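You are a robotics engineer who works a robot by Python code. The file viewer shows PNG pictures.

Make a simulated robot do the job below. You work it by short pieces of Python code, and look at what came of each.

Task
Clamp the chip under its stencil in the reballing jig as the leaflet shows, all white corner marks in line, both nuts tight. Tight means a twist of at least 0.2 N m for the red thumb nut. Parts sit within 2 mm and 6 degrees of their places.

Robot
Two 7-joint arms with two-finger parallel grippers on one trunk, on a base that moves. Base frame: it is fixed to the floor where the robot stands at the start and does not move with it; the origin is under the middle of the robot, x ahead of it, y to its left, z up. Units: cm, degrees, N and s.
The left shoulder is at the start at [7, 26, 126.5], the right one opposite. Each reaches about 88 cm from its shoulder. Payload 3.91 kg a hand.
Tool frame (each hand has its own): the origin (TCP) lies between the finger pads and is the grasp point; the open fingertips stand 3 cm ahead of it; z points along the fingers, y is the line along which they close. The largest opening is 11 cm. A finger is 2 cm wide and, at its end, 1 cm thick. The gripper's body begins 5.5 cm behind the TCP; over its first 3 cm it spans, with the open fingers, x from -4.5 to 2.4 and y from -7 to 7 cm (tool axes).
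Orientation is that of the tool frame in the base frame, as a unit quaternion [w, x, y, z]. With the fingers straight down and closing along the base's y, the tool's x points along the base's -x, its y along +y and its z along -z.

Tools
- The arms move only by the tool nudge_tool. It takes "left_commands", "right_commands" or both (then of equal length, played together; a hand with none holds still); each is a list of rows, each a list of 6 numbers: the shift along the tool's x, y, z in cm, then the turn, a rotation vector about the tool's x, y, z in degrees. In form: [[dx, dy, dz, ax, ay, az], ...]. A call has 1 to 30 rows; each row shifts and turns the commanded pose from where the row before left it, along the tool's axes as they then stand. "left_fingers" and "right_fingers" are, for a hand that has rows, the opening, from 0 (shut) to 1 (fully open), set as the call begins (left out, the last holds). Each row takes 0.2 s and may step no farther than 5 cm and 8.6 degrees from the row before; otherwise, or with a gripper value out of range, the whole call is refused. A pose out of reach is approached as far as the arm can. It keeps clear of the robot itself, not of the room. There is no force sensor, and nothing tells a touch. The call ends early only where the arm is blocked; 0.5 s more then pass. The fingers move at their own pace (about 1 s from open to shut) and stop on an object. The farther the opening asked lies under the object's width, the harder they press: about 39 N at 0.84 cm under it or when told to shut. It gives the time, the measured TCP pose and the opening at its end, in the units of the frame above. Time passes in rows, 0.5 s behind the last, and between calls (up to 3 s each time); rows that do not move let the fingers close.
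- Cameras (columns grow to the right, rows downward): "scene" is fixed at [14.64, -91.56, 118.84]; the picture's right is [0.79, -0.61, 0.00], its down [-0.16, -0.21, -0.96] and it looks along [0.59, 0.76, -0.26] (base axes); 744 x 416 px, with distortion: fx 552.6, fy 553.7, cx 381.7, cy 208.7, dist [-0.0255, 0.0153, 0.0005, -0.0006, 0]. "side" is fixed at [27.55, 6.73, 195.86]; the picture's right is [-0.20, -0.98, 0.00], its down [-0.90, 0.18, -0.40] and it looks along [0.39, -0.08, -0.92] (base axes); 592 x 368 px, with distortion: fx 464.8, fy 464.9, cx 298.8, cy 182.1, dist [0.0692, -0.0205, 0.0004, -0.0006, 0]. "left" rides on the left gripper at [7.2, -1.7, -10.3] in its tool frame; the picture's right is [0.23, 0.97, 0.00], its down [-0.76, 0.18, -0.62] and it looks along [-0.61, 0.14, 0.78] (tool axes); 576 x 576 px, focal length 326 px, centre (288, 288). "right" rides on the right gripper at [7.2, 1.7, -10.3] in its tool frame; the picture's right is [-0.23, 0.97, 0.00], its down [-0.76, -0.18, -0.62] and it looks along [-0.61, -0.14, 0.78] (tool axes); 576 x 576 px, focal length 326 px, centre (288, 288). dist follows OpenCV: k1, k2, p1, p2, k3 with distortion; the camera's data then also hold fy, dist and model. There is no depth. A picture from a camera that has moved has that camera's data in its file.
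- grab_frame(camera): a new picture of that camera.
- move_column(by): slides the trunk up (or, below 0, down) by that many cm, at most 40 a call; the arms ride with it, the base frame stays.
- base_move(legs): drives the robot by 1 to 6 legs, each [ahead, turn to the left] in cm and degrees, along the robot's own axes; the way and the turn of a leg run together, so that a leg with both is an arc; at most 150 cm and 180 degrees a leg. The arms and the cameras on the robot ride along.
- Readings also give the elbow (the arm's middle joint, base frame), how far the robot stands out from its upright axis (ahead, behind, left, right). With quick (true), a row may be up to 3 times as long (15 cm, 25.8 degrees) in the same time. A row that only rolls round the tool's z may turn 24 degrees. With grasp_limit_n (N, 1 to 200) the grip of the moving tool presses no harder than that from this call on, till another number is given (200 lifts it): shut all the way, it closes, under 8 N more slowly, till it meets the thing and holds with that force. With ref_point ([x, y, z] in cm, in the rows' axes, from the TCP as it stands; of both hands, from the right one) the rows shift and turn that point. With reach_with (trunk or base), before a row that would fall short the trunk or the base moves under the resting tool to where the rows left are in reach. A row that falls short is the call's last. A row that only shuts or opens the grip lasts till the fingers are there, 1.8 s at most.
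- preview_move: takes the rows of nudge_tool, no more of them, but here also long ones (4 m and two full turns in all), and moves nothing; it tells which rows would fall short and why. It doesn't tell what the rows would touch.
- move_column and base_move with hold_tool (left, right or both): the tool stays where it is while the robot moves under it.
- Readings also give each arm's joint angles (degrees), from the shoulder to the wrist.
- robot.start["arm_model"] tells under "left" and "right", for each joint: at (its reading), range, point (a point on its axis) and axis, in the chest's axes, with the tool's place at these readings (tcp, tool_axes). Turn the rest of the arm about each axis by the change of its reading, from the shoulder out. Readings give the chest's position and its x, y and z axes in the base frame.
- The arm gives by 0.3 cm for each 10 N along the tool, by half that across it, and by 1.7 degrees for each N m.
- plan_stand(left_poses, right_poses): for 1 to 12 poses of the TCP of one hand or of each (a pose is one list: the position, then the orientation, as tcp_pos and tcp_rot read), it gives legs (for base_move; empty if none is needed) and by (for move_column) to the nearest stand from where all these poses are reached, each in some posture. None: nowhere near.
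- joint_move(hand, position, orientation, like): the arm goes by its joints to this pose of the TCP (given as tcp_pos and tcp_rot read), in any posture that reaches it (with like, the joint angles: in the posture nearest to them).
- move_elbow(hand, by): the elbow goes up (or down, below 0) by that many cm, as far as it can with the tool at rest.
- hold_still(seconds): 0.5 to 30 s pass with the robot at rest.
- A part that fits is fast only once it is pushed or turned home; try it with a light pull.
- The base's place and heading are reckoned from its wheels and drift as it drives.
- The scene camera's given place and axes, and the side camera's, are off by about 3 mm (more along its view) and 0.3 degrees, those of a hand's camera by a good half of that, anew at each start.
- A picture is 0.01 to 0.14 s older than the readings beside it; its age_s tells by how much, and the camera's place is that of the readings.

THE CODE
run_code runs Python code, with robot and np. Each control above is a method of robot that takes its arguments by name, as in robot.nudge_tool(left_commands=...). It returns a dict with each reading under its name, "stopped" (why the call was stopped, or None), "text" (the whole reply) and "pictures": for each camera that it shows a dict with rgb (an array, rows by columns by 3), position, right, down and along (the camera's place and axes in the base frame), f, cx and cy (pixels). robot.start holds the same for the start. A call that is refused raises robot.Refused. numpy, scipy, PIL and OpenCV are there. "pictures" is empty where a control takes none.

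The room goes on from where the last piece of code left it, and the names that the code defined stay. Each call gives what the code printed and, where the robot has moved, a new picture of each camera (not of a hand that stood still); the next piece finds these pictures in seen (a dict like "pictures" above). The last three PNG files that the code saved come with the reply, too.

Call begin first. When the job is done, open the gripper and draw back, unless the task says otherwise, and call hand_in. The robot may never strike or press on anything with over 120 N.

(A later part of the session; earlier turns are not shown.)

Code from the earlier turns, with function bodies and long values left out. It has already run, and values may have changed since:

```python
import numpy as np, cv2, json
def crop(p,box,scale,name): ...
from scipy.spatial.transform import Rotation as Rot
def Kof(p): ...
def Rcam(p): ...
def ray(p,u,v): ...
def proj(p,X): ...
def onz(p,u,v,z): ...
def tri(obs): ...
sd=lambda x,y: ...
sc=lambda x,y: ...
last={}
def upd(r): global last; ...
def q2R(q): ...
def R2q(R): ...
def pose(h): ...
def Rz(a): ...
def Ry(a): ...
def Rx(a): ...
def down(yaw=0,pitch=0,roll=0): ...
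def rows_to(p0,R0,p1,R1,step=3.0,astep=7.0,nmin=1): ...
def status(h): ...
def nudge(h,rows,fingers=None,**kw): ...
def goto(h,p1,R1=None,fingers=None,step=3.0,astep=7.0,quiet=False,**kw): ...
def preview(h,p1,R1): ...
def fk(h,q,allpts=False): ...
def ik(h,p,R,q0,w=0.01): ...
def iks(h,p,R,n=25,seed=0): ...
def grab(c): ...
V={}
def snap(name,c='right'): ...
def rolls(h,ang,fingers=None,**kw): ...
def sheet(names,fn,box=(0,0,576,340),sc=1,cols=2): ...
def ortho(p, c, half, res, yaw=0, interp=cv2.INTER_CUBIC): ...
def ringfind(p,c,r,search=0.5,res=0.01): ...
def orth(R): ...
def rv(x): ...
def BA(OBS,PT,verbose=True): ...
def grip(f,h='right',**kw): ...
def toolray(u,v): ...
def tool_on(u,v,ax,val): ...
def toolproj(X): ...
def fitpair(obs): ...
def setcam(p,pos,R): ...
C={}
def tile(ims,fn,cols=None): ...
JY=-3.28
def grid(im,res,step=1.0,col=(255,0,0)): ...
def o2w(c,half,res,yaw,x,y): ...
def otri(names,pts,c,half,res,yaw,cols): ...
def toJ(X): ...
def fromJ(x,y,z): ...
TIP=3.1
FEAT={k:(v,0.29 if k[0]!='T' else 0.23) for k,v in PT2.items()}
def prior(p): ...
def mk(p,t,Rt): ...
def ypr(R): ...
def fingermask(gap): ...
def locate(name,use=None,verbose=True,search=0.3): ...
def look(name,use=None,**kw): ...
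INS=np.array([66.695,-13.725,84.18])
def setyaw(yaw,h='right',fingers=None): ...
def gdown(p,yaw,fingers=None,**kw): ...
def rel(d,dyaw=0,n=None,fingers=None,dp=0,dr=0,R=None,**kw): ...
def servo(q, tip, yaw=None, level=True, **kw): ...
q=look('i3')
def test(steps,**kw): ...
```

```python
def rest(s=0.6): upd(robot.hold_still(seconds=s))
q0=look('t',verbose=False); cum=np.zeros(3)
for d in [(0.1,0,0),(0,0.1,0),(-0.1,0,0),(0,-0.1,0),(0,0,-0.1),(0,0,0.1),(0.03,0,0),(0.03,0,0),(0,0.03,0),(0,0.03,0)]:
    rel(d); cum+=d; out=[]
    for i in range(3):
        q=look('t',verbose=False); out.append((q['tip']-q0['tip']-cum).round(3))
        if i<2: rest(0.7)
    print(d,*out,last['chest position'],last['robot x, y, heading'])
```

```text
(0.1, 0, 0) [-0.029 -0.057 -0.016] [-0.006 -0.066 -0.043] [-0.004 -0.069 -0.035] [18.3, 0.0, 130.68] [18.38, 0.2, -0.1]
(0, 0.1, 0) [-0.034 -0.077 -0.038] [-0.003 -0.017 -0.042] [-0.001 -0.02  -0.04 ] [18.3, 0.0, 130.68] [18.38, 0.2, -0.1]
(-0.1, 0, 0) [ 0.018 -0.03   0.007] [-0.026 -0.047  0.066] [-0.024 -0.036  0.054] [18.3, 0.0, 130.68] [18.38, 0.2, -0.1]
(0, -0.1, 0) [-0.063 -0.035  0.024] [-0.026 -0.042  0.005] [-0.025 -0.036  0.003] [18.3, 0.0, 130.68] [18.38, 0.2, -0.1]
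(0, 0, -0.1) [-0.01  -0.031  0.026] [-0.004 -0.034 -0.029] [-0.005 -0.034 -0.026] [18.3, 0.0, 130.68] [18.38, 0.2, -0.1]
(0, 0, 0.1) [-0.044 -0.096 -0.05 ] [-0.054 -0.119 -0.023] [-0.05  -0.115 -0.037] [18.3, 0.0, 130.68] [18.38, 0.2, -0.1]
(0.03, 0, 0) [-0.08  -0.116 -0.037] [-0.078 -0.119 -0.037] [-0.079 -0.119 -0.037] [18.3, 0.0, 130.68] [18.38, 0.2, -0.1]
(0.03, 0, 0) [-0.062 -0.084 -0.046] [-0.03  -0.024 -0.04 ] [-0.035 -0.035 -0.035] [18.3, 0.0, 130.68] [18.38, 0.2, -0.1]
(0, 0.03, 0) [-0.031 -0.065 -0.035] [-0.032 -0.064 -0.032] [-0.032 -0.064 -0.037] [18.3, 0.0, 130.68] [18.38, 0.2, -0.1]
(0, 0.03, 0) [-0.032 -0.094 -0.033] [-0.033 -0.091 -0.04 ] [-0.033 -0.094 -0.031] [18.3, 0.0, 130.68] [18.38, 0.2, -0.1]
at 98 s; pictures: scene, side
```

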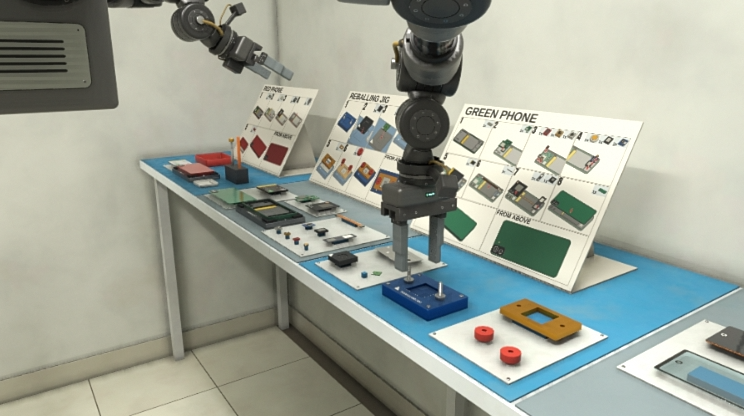

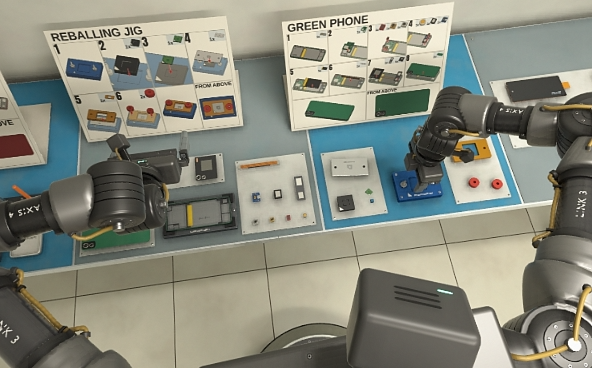

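```python
_nudge=nudge
CM={'t':None,'R':None,'n':0}
def nudge(h,rows,fingers=None,**kw):
    r=_nudge(h,rows,fingers,**kw)
    if h=='right' and CM['t'] is not None:
        t,R=CM['t'].copy(),CM['R'].copy(); t0=t.copy(); a=0
        for w in rows: t=t+R@np.array(w[:3]); R=R@rv(w[3:]); a+=np.linalg.norm(w[3:])
        CM['t'],CM['R']=t,R
        if np.linalg.norm(t-t0)>2.5 or a>10: CM['n']=0
        if np.linalg.norm(t-pose('right')[0])>1.0: print('cmd resync',t.round(2),pose('right')[0]); CM['t'],CM['R']=pose('right'); CM['n']=0
    return r
def look(name,use=None,fuse=True,**kw):
    rest(0.6); snap(name); q=locate(name,use,**kw)
    if CM['t'] is None: CM['t'],CM['R']=q['t'].copy(),q['R'].copy()
    if fuse:
        CM['n']+=1; g=max(1/CM['n'],0.4)
        CM['t']=CM['t']+g*(q['t']-CM['t']); gr=max(min(g,0.6),0.3)
        CM['R']=rv(gr*Rot.from_matrix(q['R']@CM['R'].T).as_rotvec(degrees=True))@CM['R']
    else: print('   meas-cmd',(q['tip']-cmtip()).round(3),Rot.from_matrix(q['R']@CM['R'].T).as_rotvec(degrees=True).round(2))
    return q
def cmtip(): return CM['t']+CM['R']@[0,0,TIP]
def tipto(tip,yaw=None,step=None,R=None,fingers=None,**kw):
    R1=R if R is not None else (CM['R'] if yaw is None else down(yaw))
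    if abs((ypr(R1)[0]-ypr(CM['R'])[0]+180)%360-180)>25: setyaw(ypr(R1)[0])
    t1=np.array(tip,float)-R1@[0,0,TIP]; d=np.linalg.norm(t1-CM['t'])
    step=step or (2.5 if d>4 else 0.8)
    return nudge('right',rows_to(CM['t'],CM['R'],t1,R1,step,6),fingers,**kw)
def rel(d,**kw): return tipto(cmtip()+np.array(d),**kw)
q=look('t')
tipto([66.70,-13.68,87.8],90+JY); tipto([66.70,-13.68,84.7],90+JY); q=look('i1')
tipto([66.70,-13.68,83.87],90+JY); q=look('i2')
tile([grid(ortho(C[n],INS,3.5,0.012,JY),0.012) for n in('i1','i2')],'a.png')
```

```text
t tip [ 68.496 -31.743  87.523] J [6.0000e-03 1.6100e+00 8.7523e+01] ypr [86.88  0.1   0.19] corr [-0.06  0.07  0.01 -0.01  0.02 -0.03] {'BL': [0.1, 0.1], 'BR': [-0.2, 0.1], 'FR': [0.6, -0.4], 'CL': [-0.6, -0.6], 'CR': [0.1, 0.8]}
i1 tip [ 66.727 -13.631  84.668] J [-2.796 19.592 84.668] ypr [8.691e+01 8.000e-02 2.300e-01] corr [-0.03 -0.    0.01  0.03 -0.01 -0.04] {'SL': [-0.2, 0.5], 'SR': [0.2, -0.4]}
i2 tip [ 66.719 -13.663  83.858] J [-2.803 19.559 83.858] ypr [ 8.659e+01 -1.400e-01 -5.000e-02] corr [ 0.01  0.01  0.01  0.   -0.01  0.  ] {'SL': [-0.0, 0.1]}
at 103 s; pictures: scene, right, side, a.png
```

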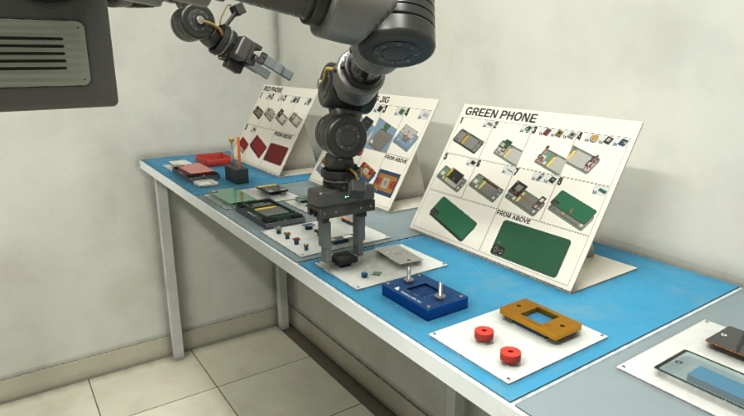

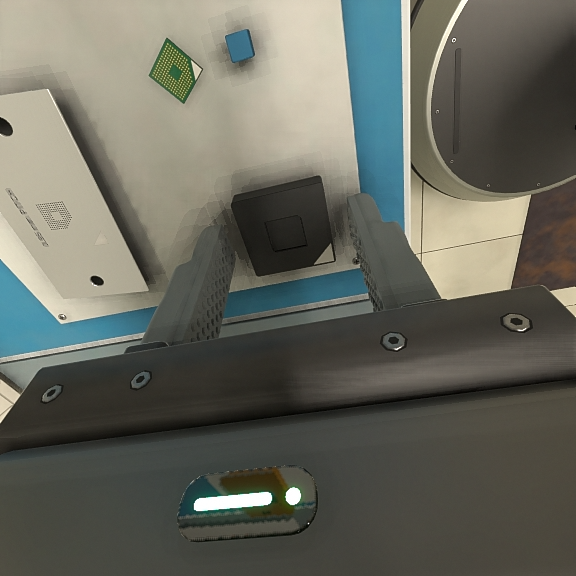

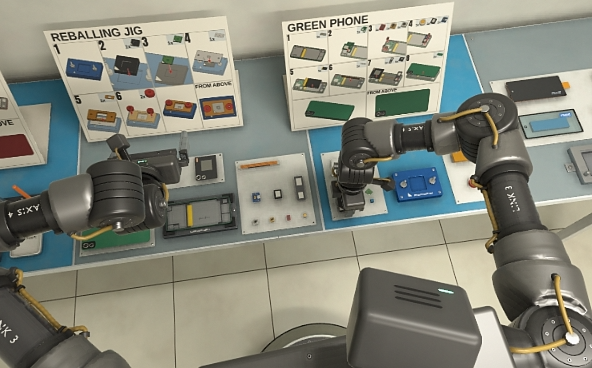

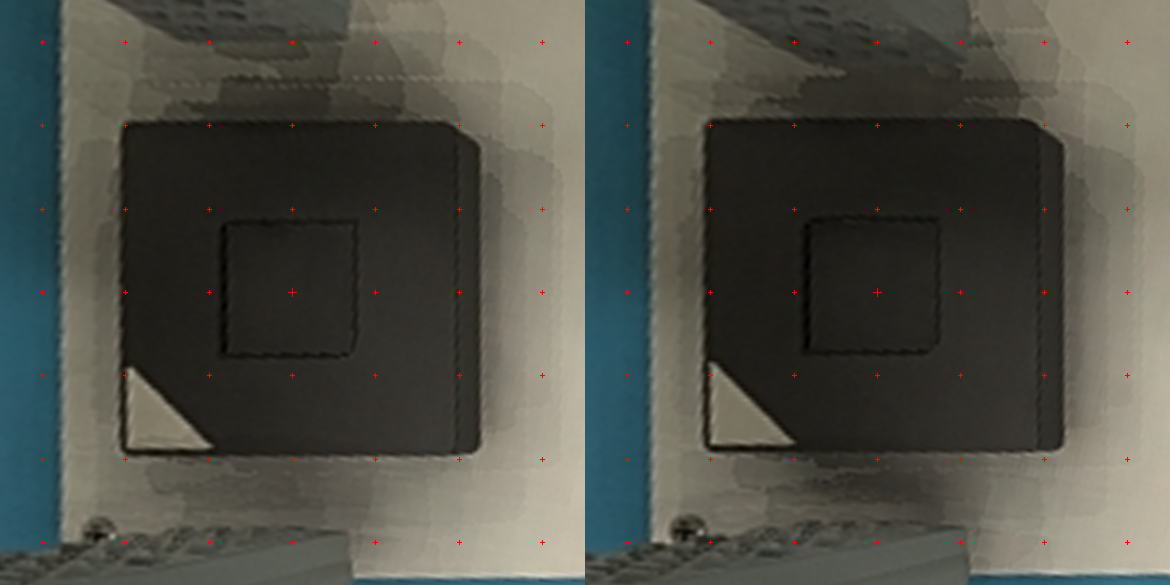

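```python
print(grip(0.41)); print(grip(0,grasp_limit_n=15)); q=look('i3',fuse=False); print(last['right_finger_gap'])
rel([0,0,1.0]); q=look('i4')
def toolview(p,z,half=3,res=0.01,c=(0,0)):
    # view of the plane z (tool frame); picture right = tool +y, picture up = tool +x
    q=mk(p,np.zeros(3),np.diag([1.,-1,-1])); return ortho(q,[c[0],-c[1],-z],half,res)
tile([grid(toolview(V[n],TIP-0.32),0.01) for n in('i3','i4')],'a.png')
```

```text
4.53
3.97
i3 tip [ 66.768 -13.641  83.836] J [-2.755 19.584 83.836] ypr [ 8.664e+01 -2.200e-01  1.000e-02] corr [-0.01 -0.02 -0.02 -0.    0.01 -0.01] {'SL': [0.0, -0.1]}
   meas-cmd [ 0.059  0.03  -0.028] [-0.15  0.04 -0.01]
3.96
i4 tip [ 66.68  -13.627  84.942] J [-2.843 19.593 84.942] ypr [ 8.665e+01 -1.500e-01  4.000e-02] corr [-0.02  0.03  0.01  0.03 -0.   -0.01] {'SL': [-0.1, 0.3], 'SR': [0.2, -0.2]}
at 107 s; pictures: scene, right, side, a.png
```

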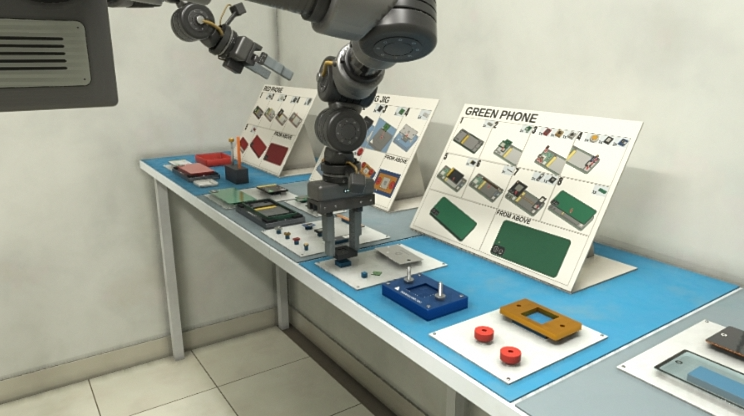

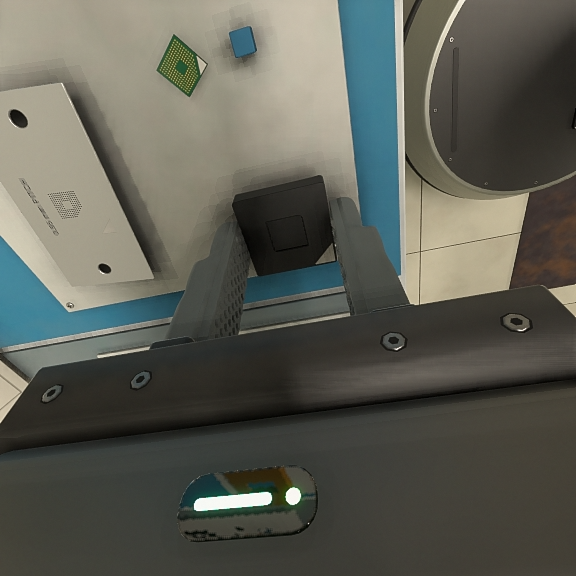

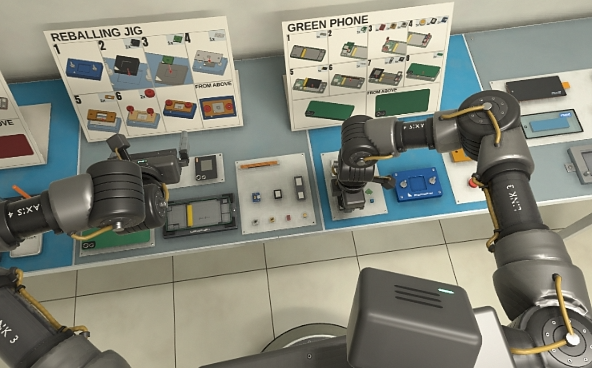

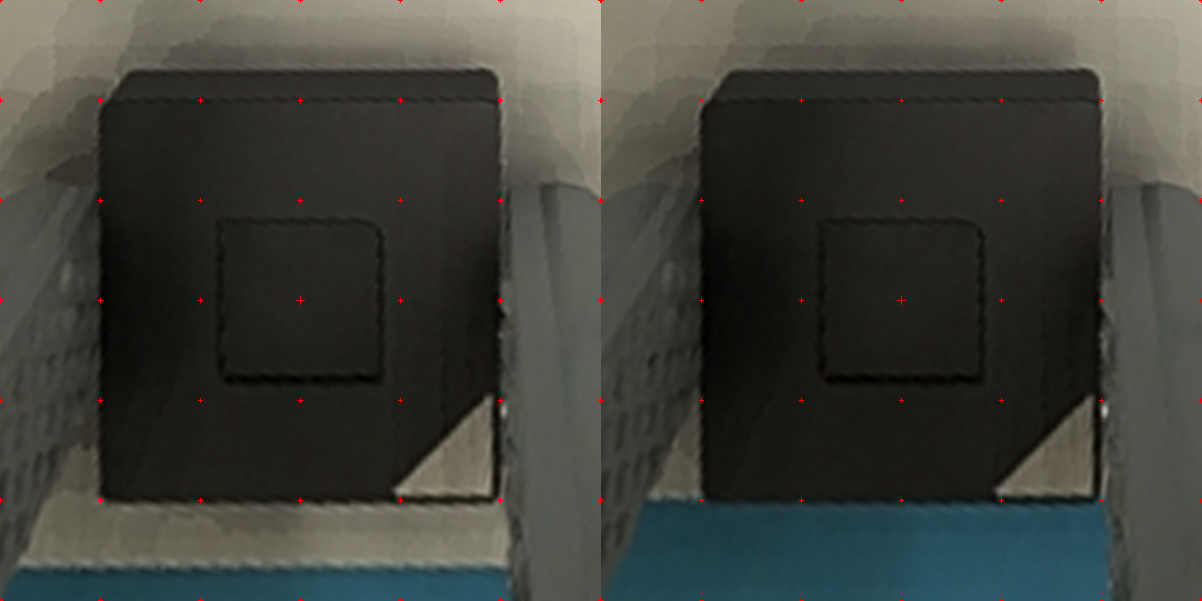

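```python
rel([0,0,3.3]); tipto(fromJ(0,0,88.2),90+JY); q=look('p0')
tipto(fromJ(0,0,85.0),90+JY); q=look('p1')
tipto(fromJ(0,0,84.7),90+JY); q=look('p2')
tile([grid(ortho(C[n],fromJ(0,0,84.04),3,0.01,JY),0.01) for n in('p1','p2')],'a.png')
```

```text
p0 tip [ 68.345 -33.287  88.071] J [-5.6000e-02  6.0000e-02  8.8071e+01] ypr [ 8.667e+01 -1.200e-01 -4.000e-02] corr [-0.11 -0.01 -0.1  -0.05  0.02  0.05] {'BL': [0.0, 0.4], 'BR': [-0.2, 0.6], 'FR': [0.3, -0.4], 'CL': [-0.2, -3.7], 'CR': [0.3, 0.7]}
p1 tip [ 68.366 -33.433  85.027] J [-2.7000e-02 -8.4000e-02  8.5027e+01] ypr [ 8.659e+01 -8.000e-02 -3.000e-02] corr [-0.07 -0.06  0.04 -0.04  0.   -0.06] {'BL': [0.4, 0.5], 'BR': [-1.1, 0.1], 'FR': [1.2, 1.1], 'CL': [-0.2, -1.0], 'CR': [-0.1, -1.0]}
p2 tip [ 68.428 -33.364  84.74 ] J [ 3.100e-02 -1.100e-02  8.474e+01] ypr [ 8.66e+01 -8.00e-02 -3.00e-02] corr [ 0.01 -0.04 -0.09 -0.04 -0.01 -0.05] {'BL': [0.2, 0.4], 'BR': [-0.5, 0.2], 'FR': [0.5, 0.9], 'CL': [-0.4, -1.5], 'CR': [0.0, -0.7]}
at 114 s; pictures: scene, right, side, a.png
```

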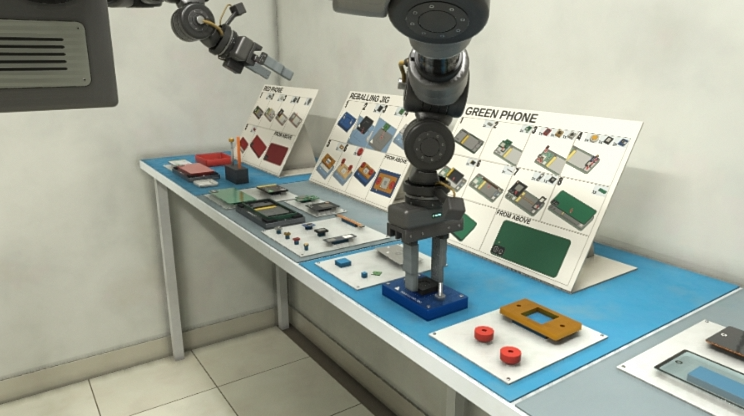

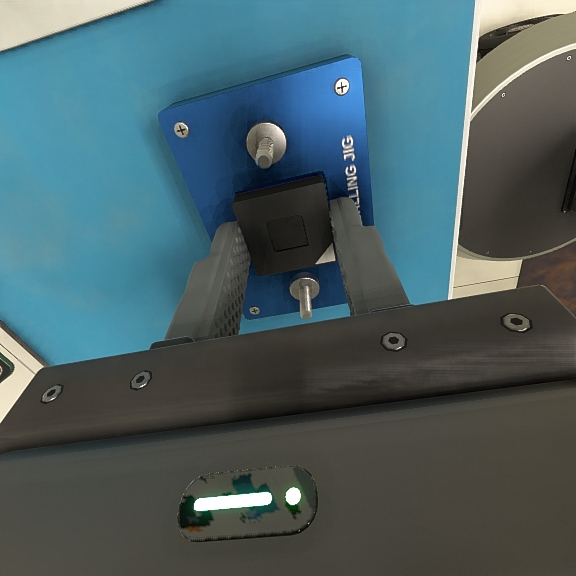

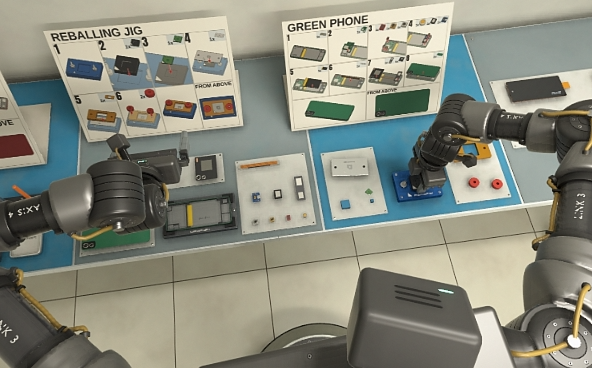

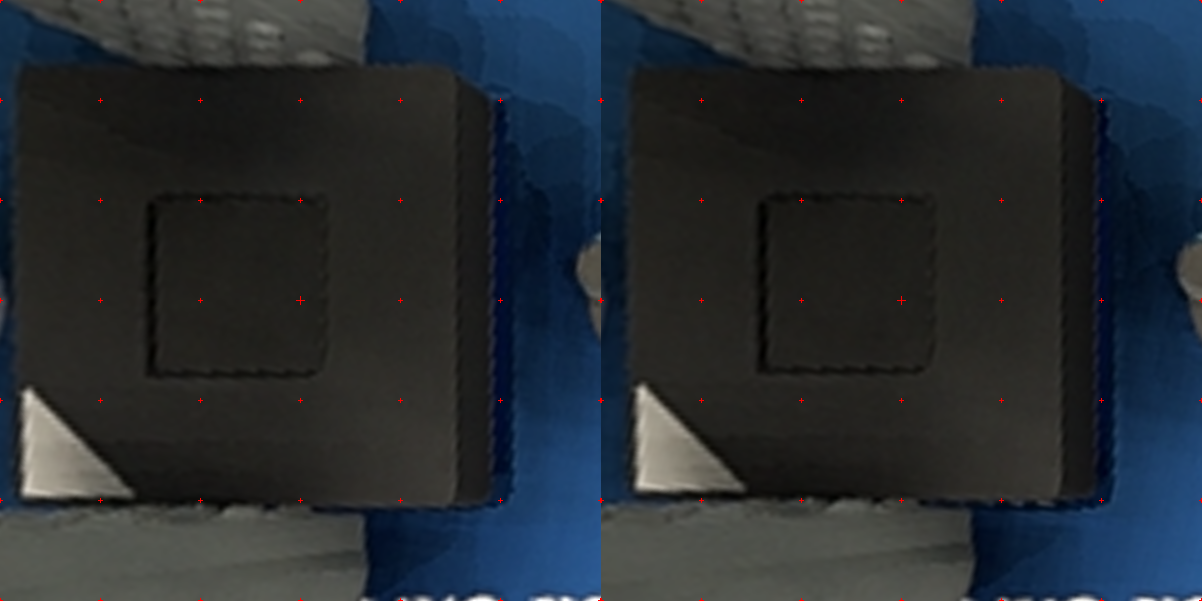

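```python
tipto(fromJ(0,0,84.3),90+JY,step=0.15); q=look('p3',fuse=False)
if q['tip'][2]<84.42:
    tipto(fromJ(0,0,84.08),90+JY,step=0.1); q=look('p4',fuse=False)
tile([grid(toolview(V[n],TIP-0.32),0.01) for n in('p2','p4' if 'p4' in V else 'p3')],'a.png')
```

```text
p3 tip [ 68.412 -33.433  84.453] J [ 1.9000e-02 -8.1000e-02  8.4453e+01] ypr [ 8.659e+01 -2.400e-01 -5.000e-02] corr [-0.1   0.04 -0.01 -0.04  0.01 -0.05] {'BL': [0.2, 0.2], 'BR': [-0.5, 0.1], 'FR': [0.8, 0.5], 'CL': [-0.3, -1.0], 'CR': [0.0, -0.1]}
   meas-cmd [ 0.015 -0.082  0.153] [-0.25 -0.03 -0.13]
at 115 s; pictures: scene, side, a.png
```

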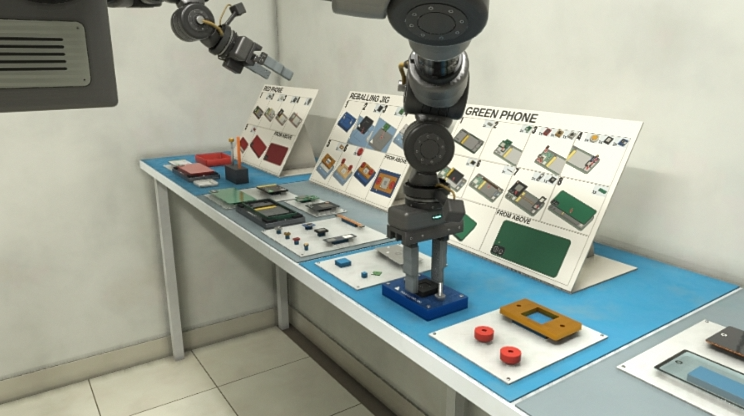

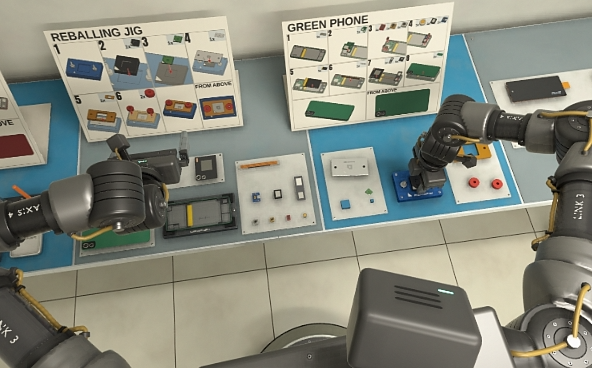

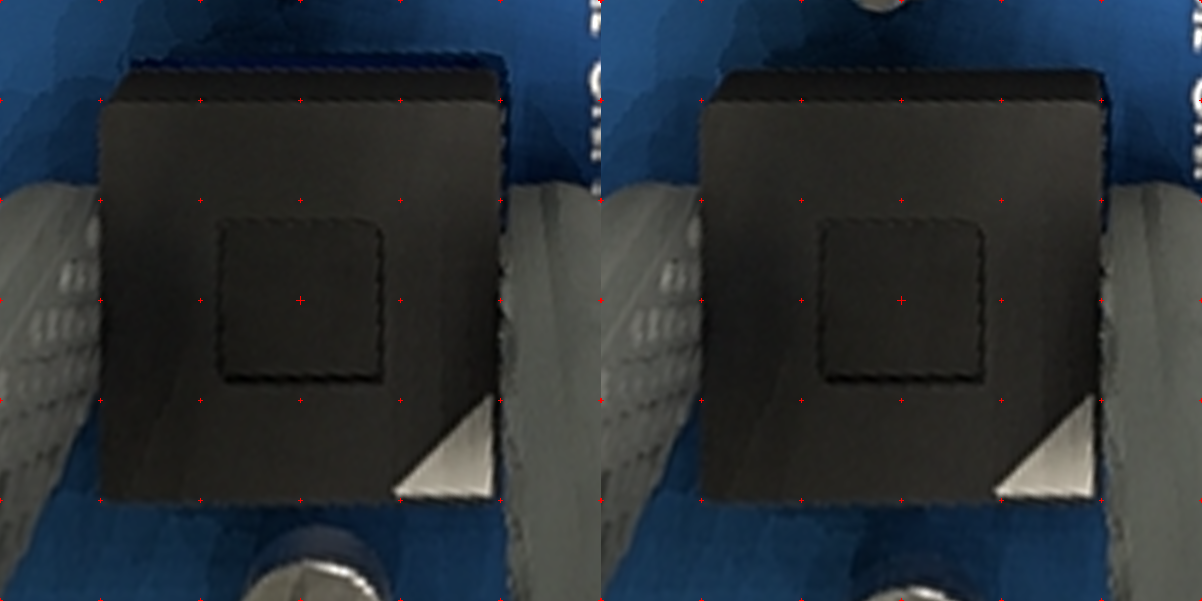

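```python
tipto(fromJ(0,0.0,84.55),90+JY,step=0.15); q=look('p3',fuse=False)
tipto(fromJ(0,0.05,84.5),90+JY,step=0.15)
tipto(fromJ(0,0.05,84.3),90+JY,step=0.1); q=look('p4',fuse=False)
tile([grid(toolview(V[n],TIP-0.32),0.01) for n in('p3','p4')],'a.png')
```

```text
p3 tip [ 68.361 -33.394  84.572] J [-3.4000e-02 -4.6000e-02  8.4572e+01] ypr [ 8.657e+01 -9.000e-02  1.000e-02] corr [-0.02  0.02  0.03 -0.03 -0.   -0.05] {'BL': [0.2, 0.4], 'BR': [-0.6, 0.3], 'FR': [1.0, 0.7], 'CL': [-0.3, -0.8], 'CR': [-0.2, -0.7]}
   meas-cmd [-0.036 -0.044  0.022] [-0.09  0.02 -0.15]
p4 tip [ 68.401 -33.378  84.452] J [ 5.0000e-03 -2.7000e-02  8.4452e+01] ypr [ 8.659e+01 -2.100e-01 -2.000e-02] corr [-0.06  0.06 -0.05 -0.04  0.01 -0.05] {'BL': [0.3, 0.4], 'BR': [-0.4, 0.4], 'FR': [0.9, 0.8], 'CL': [-0.5, -1.6], 'CR': [-0.1, -0.6]}
   meas-cmd [ 0.    -0.077  0.152] [-0.21 -0.01 -0.13]
at 118 s; pictures: scene, side, a.png
```

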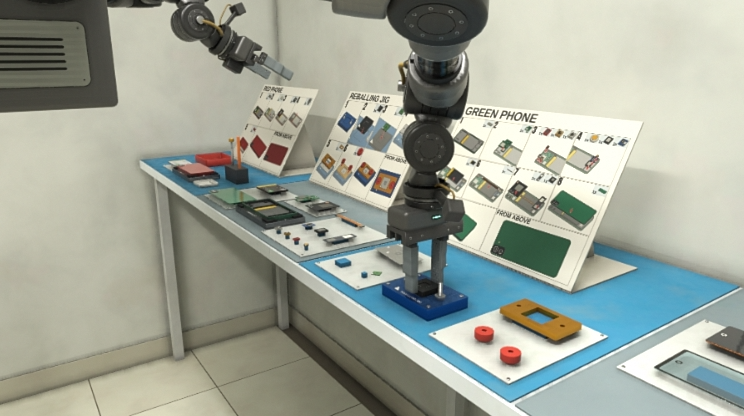

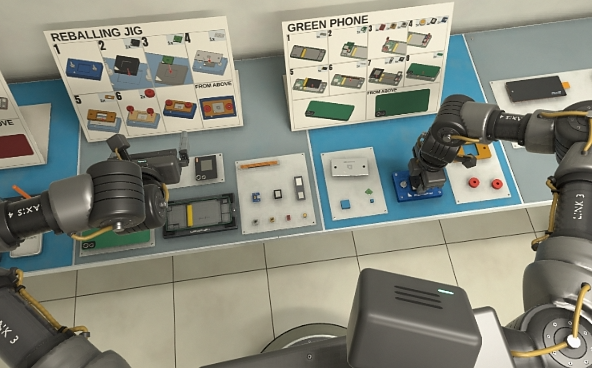

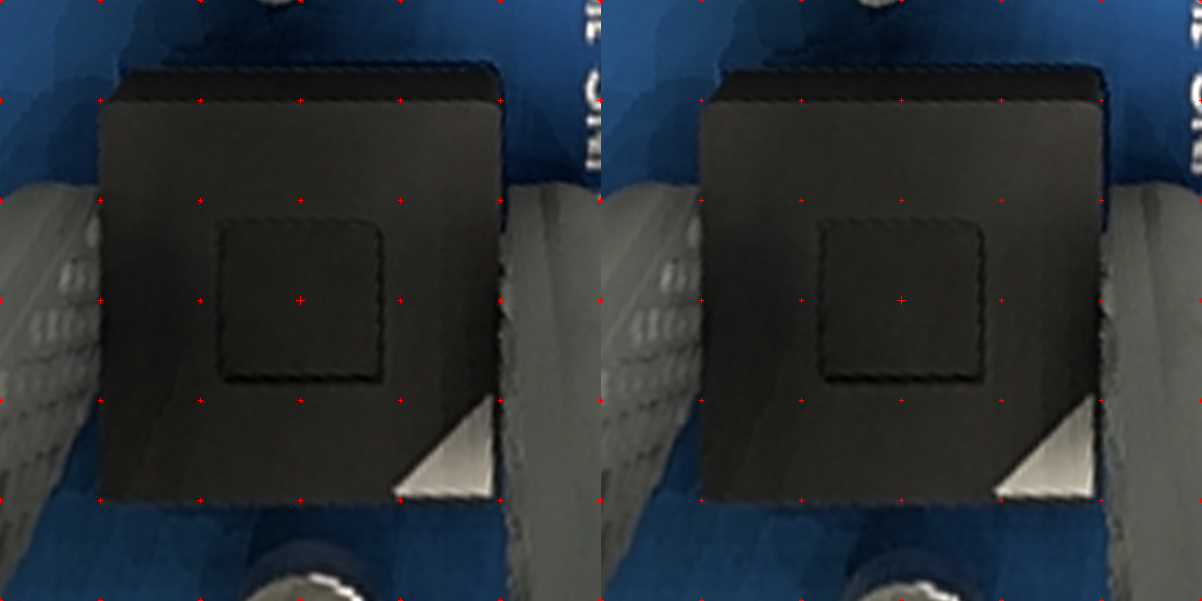

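```python
tipto(fromJ(0,0.05,84.40),90+JY,step=0.1)
tipto(fromJ(0,0.12,84.40),90+JY,step=0.03)
tipto(fromJ(0,0.12,84.3),90+JY,step=0.1); q=look('p5',fuse=False)
tile([grid(toolview(V[n],TIP-0.32),0.01) for n in('p4','p5')],'a.png')
```

```text
p5 tip [ 68.431 -33.303  84.42 ] J [3.000e-02 4.900e-02 8.442e+01] ypr [ 8.659e+01 -9.000e-02 -3.000e-02] corr [-0.04  0.04  0.03 -0.02 -0.01 -0.04] {'BL': [0.3, 0.7], 'BR': [-0.6, 0.3], 'FR': [1.0, 0.7], 'CL': [-0.4, -1.2], 'CR': [-0.2, -0.6]}
   meas-cmd [ 0.026 -0.072  0.12 ] [-0.09 -0.03 -0.13]
at 121 s; pictures: scene, side, a.png
```

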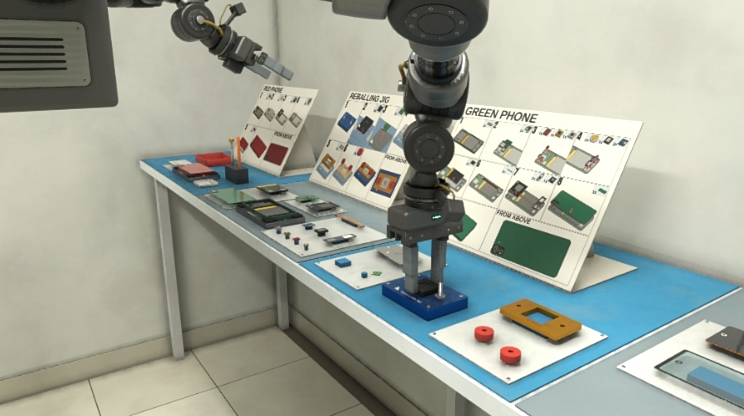

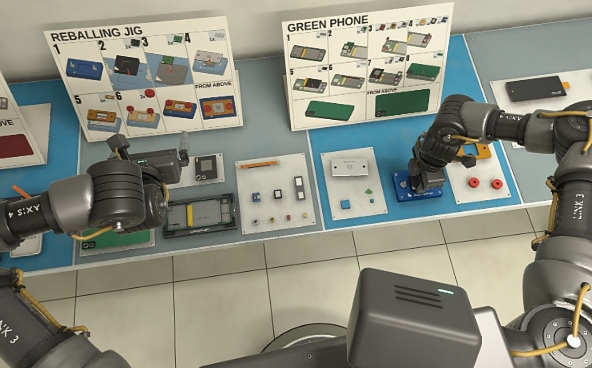

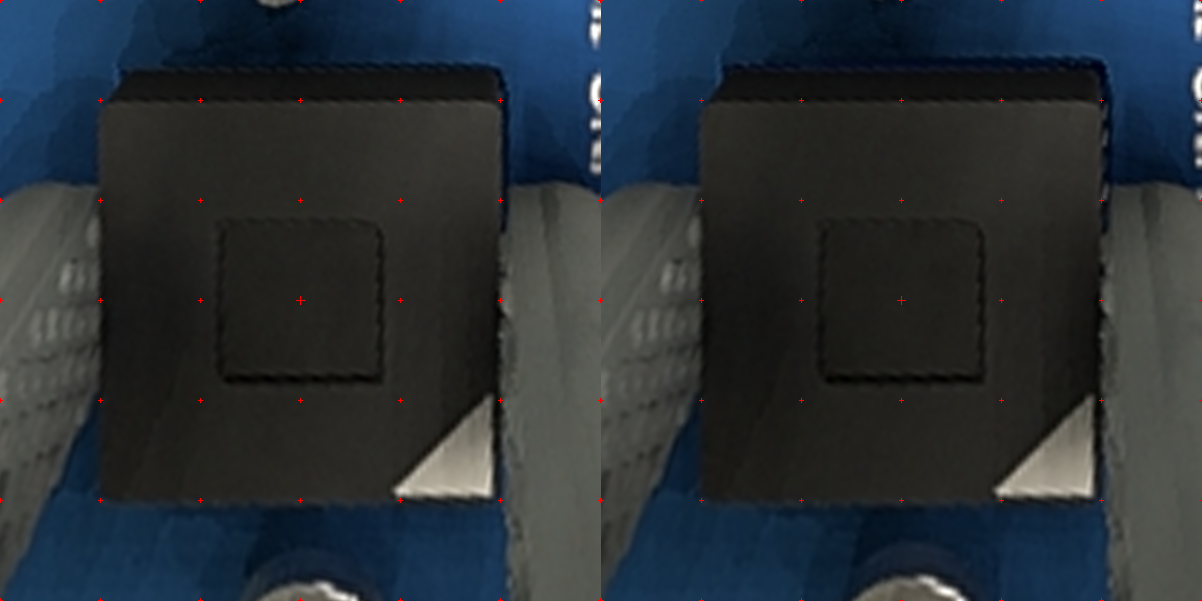

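```python
def gam(im,g=0.55): return (255*(im/255.)**g).astype(np.uint8)
def sq(im,res,h,col=(255,0,0),c=(0,0)):
    im=im.copy();H,W=im.shape[:2];cy,cx=(H-1)/2-c[0]/res,(W-1)/2-c[1]/res
    for t in np.linspace(-h,h,9):
        for a,b in((t,h),(t,-h),(h,t),(-h,t)): cv2.circle(im,(int(round(cx+a/res)),int(round(cy+b/res))),1,col,-1)
    return im
tile([sq(gam(ortho(C[n],fromJ(0,0,84.03),2.6,0.009,JY)),0.009,2.0) for n in('t','j0','j270','p5')],'a.png',2)
crop(gam(V['p5']['rgb']),(215,155,365,295),7,'b.png')
```

```text
at 121 s; pictures: a.png, b.png
```

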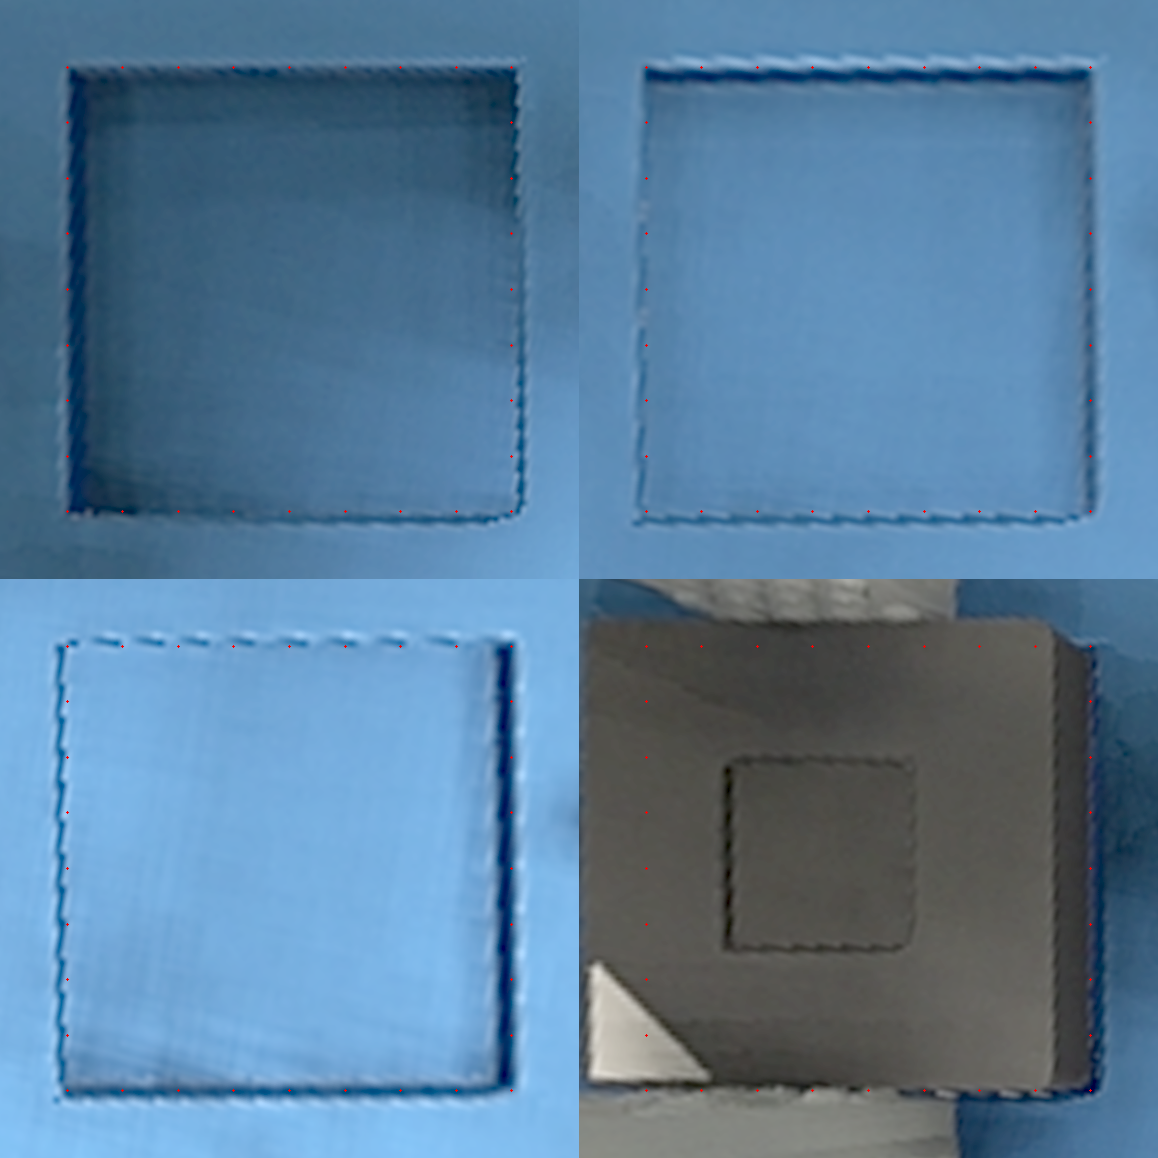

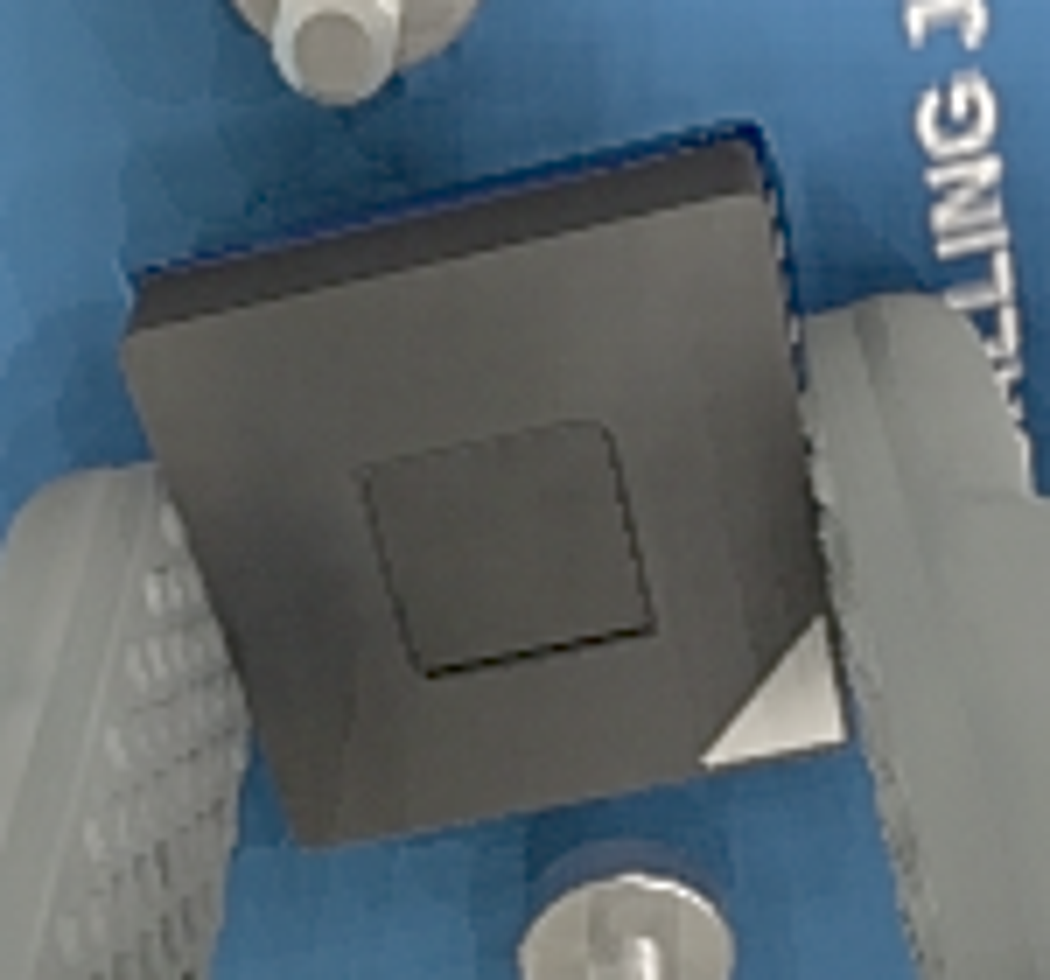

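```python
def path(tips,yaws=None,**kw):
    rows=[];t,R=CM['t'],CM['R']
    for i,p in enumerate(tips):
        R1=R if yaws is None else Rz(yaws[i]-ypr(R)[0])@R
        t1=np.array(p)-R1@[0,0,TIP]; rows+=rows_to(t,R,t1,R1,2,6); t,R=t1,R1
    return nudge('right',rows,**kw)
y0=90+JY+0.13
tipto(fromJ(0,0.12,84.45),y0,step=0.1)
tipto(fromJ(-0.05,0.07,84.45),y0,step=0.03)
tipto(fromJ(-0.05,0.07,84.33),y0,step=0.05); q=look('p6',fuse=False)
if q['tip'][2]>84.39:
    path([fromJ(-0.05+r*np.cos(a),0.07+r*np.sin(a),84.33) for a,r in zip(np.linspace(0,6*np.pi,25),np.linspace(0.02,0.09,25))]+[fromJ(-0.05,0.07,84.33)])
    q=look('p6',fuse=False)
crop(gam(V['p6']['rgb']),(215,155,365,295),6,'b.png')
```

```text
p6 tip [ 68.359 -33.337  84.461] J [-3.9000e-02  1.1000e-02  8.4461e+01] ypr [ 8.706e+01 -1.100e-01  1.000e-02] corr [-0.04  0.02 -0.02 -0.04 -0.   -0.03] {'BL': [0.4, 0.5], 'BR': [-0.5, 0.1], 'FR': [0.7, 0.5], 'CL': [-0.4, -1.4], 'CR': [-0.0, -0.2]}
   meas-cmd [ 0.007 -0.06   0.131] [-0.1   0.02  0.21]
p6 tip [ 68.382 -33.35   84.401] J [-1.6000e-02 -1.0000e-03  8.4401e+01] ypr [ 8.701e+01 -1.300e-01  8.000e-02] corr [-0.15  0.01 -0.03 -0.04  0.01 -0.05] {'BL': [0.3, 0.5], 'BR': [-0.5, 0.4], 'FR': [1.0, 0.7], 'CL': [-0.4, -1.5], 'CR': [-0.1, -0.6]}
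   meas-cmd [ 0.03  -0.073  0.071] [-0.13  0.09  0.16]
at 129 s; pictures: scene, side, b.png
```

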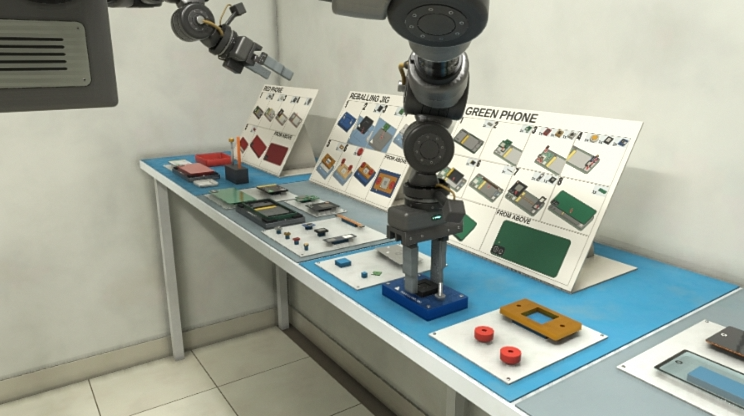

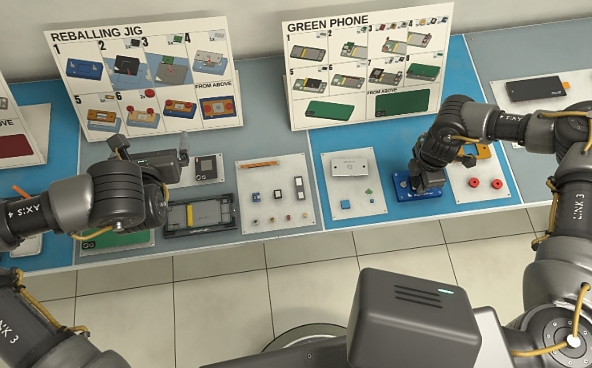

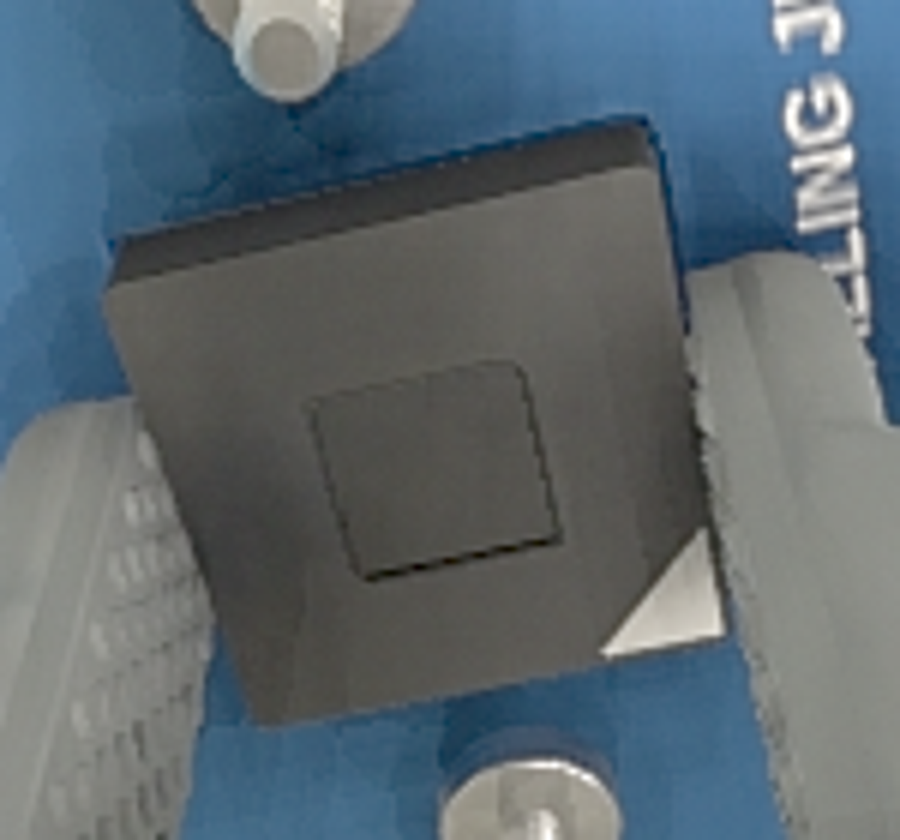

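```python
tipto(fromJ(-0.04,0.07,84.18),90+JY,step=0.05); q=look('p7',fuse=False)
tile([grid(gam(toolview(V[n],TIP-0.32)),0.01) for n in('p2','p7')],'a.png')
```

```text
p7 tip [ 68.387 -33.313  84.223] J [-1.3000e-02  3.7000e-02  8.4223e+01] ypr [ 8.707e+01 -1.000e-01  4.000e-02] corr [-0.03  0.01  0.05 -0.03 -0.01 -0.02] {'BL': [0.3, 0.4], 'BR': [-0.7, 0.3], 'FR': [0.9, 0.6], 'CL': [-0.2, -0.8], 'CR': [-0.2, -0.7]}
   meas-cmd [ 0.025 -0.035  0.043] [-0.09  0.04  0.35]
at 131 s; pictures: scene, side, a.png
```

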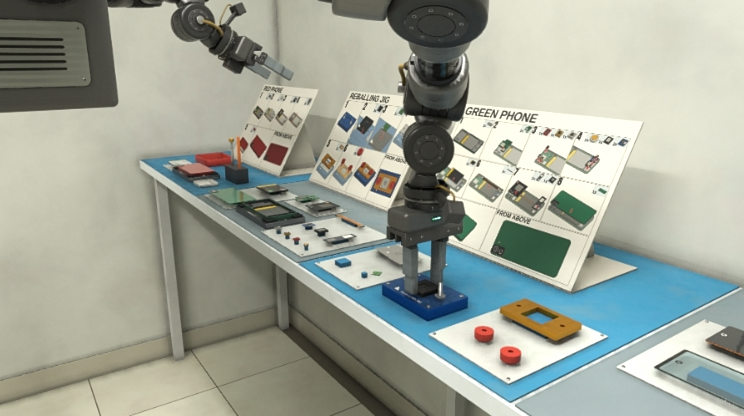

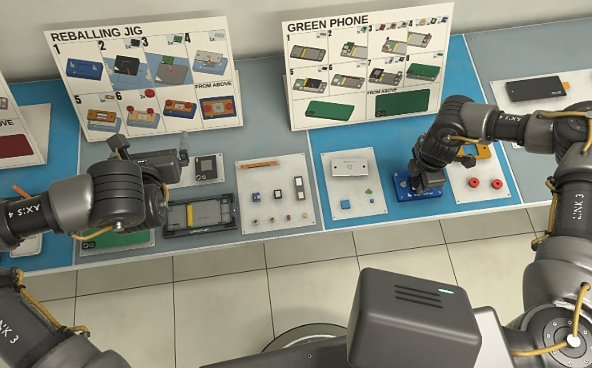

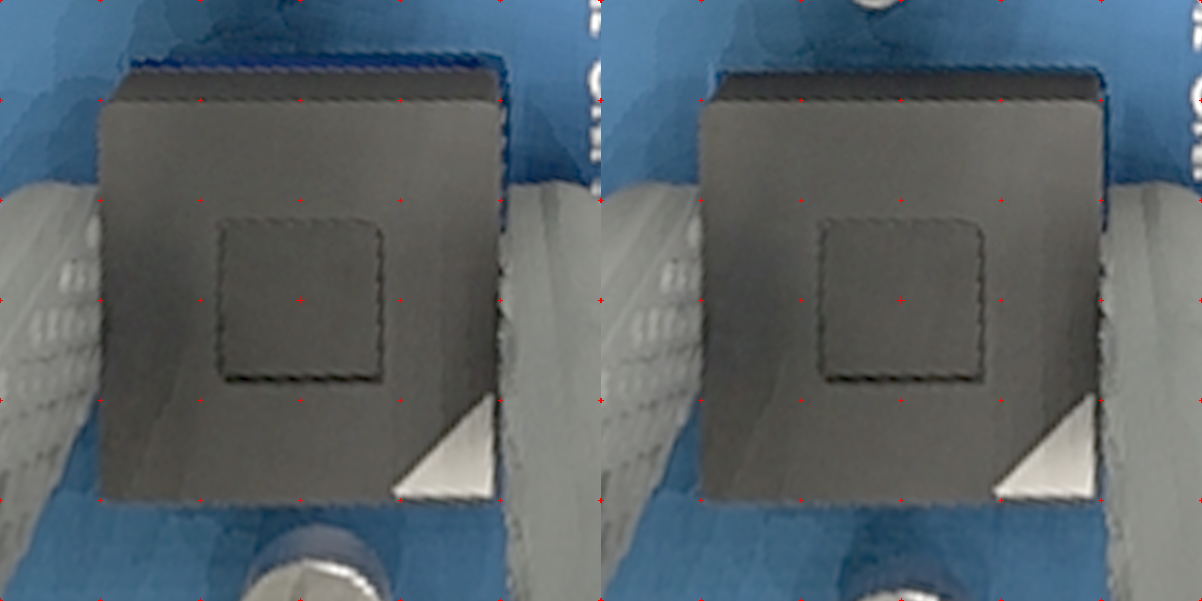

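```python
tipto(fromJ(-0.04,0.06,83.95),90+JY,step=0.08); q=look('p8',fuse=False)
tipto(fromJ(-0.04,0.06,84.07),90+JY,step=0.08)
print(grip(0.46)); rel([0,0,3.2]); q=look('p9')
tile([sq(gam(ortho(C['p9'],fromJ(0,0,84.43),2.8,0.007,JY)),0.007,2.0)],'a.png')
```

```text
p8 tip [ 68.381 -33.307  84.042] J [-2.0000e-02  4.3000e-02  8.4042e+01] ypr [86.93 -0.15 -0.12] corr [-0.05 -0.05  0.02 -0.05 -0.   -0.04] {'BL': [0.1, 0.3], 'BR': [-0.8, 0.2], 'FR': [1.0, 0.7], 'CL': [0.1, -0.9], 'CR': [-0.3, -0.7]}
   meas-cmd [ 0.019 -0.018  0.092] [-0.15 -0.12  0.21]
5.05
p9 tip [ 68.346 -33.325  87.342] J [-5.4000e-02  2.2000e-02  8.7342e+01] ypr [86.57 -0.14 -0.  ] corr [-0.11 -0.01 -0.05 -0.03  0.02 -0.02] {'BL': [0.2, 0.3], 'BR': [-0.2, 0.5], 'FR': [0.7, 0.3], 'CL': [-0.4, -1.1], 'CR': [-0.0, -0.4]}
at 136 s; pictures: scene, right, side, a.png
```

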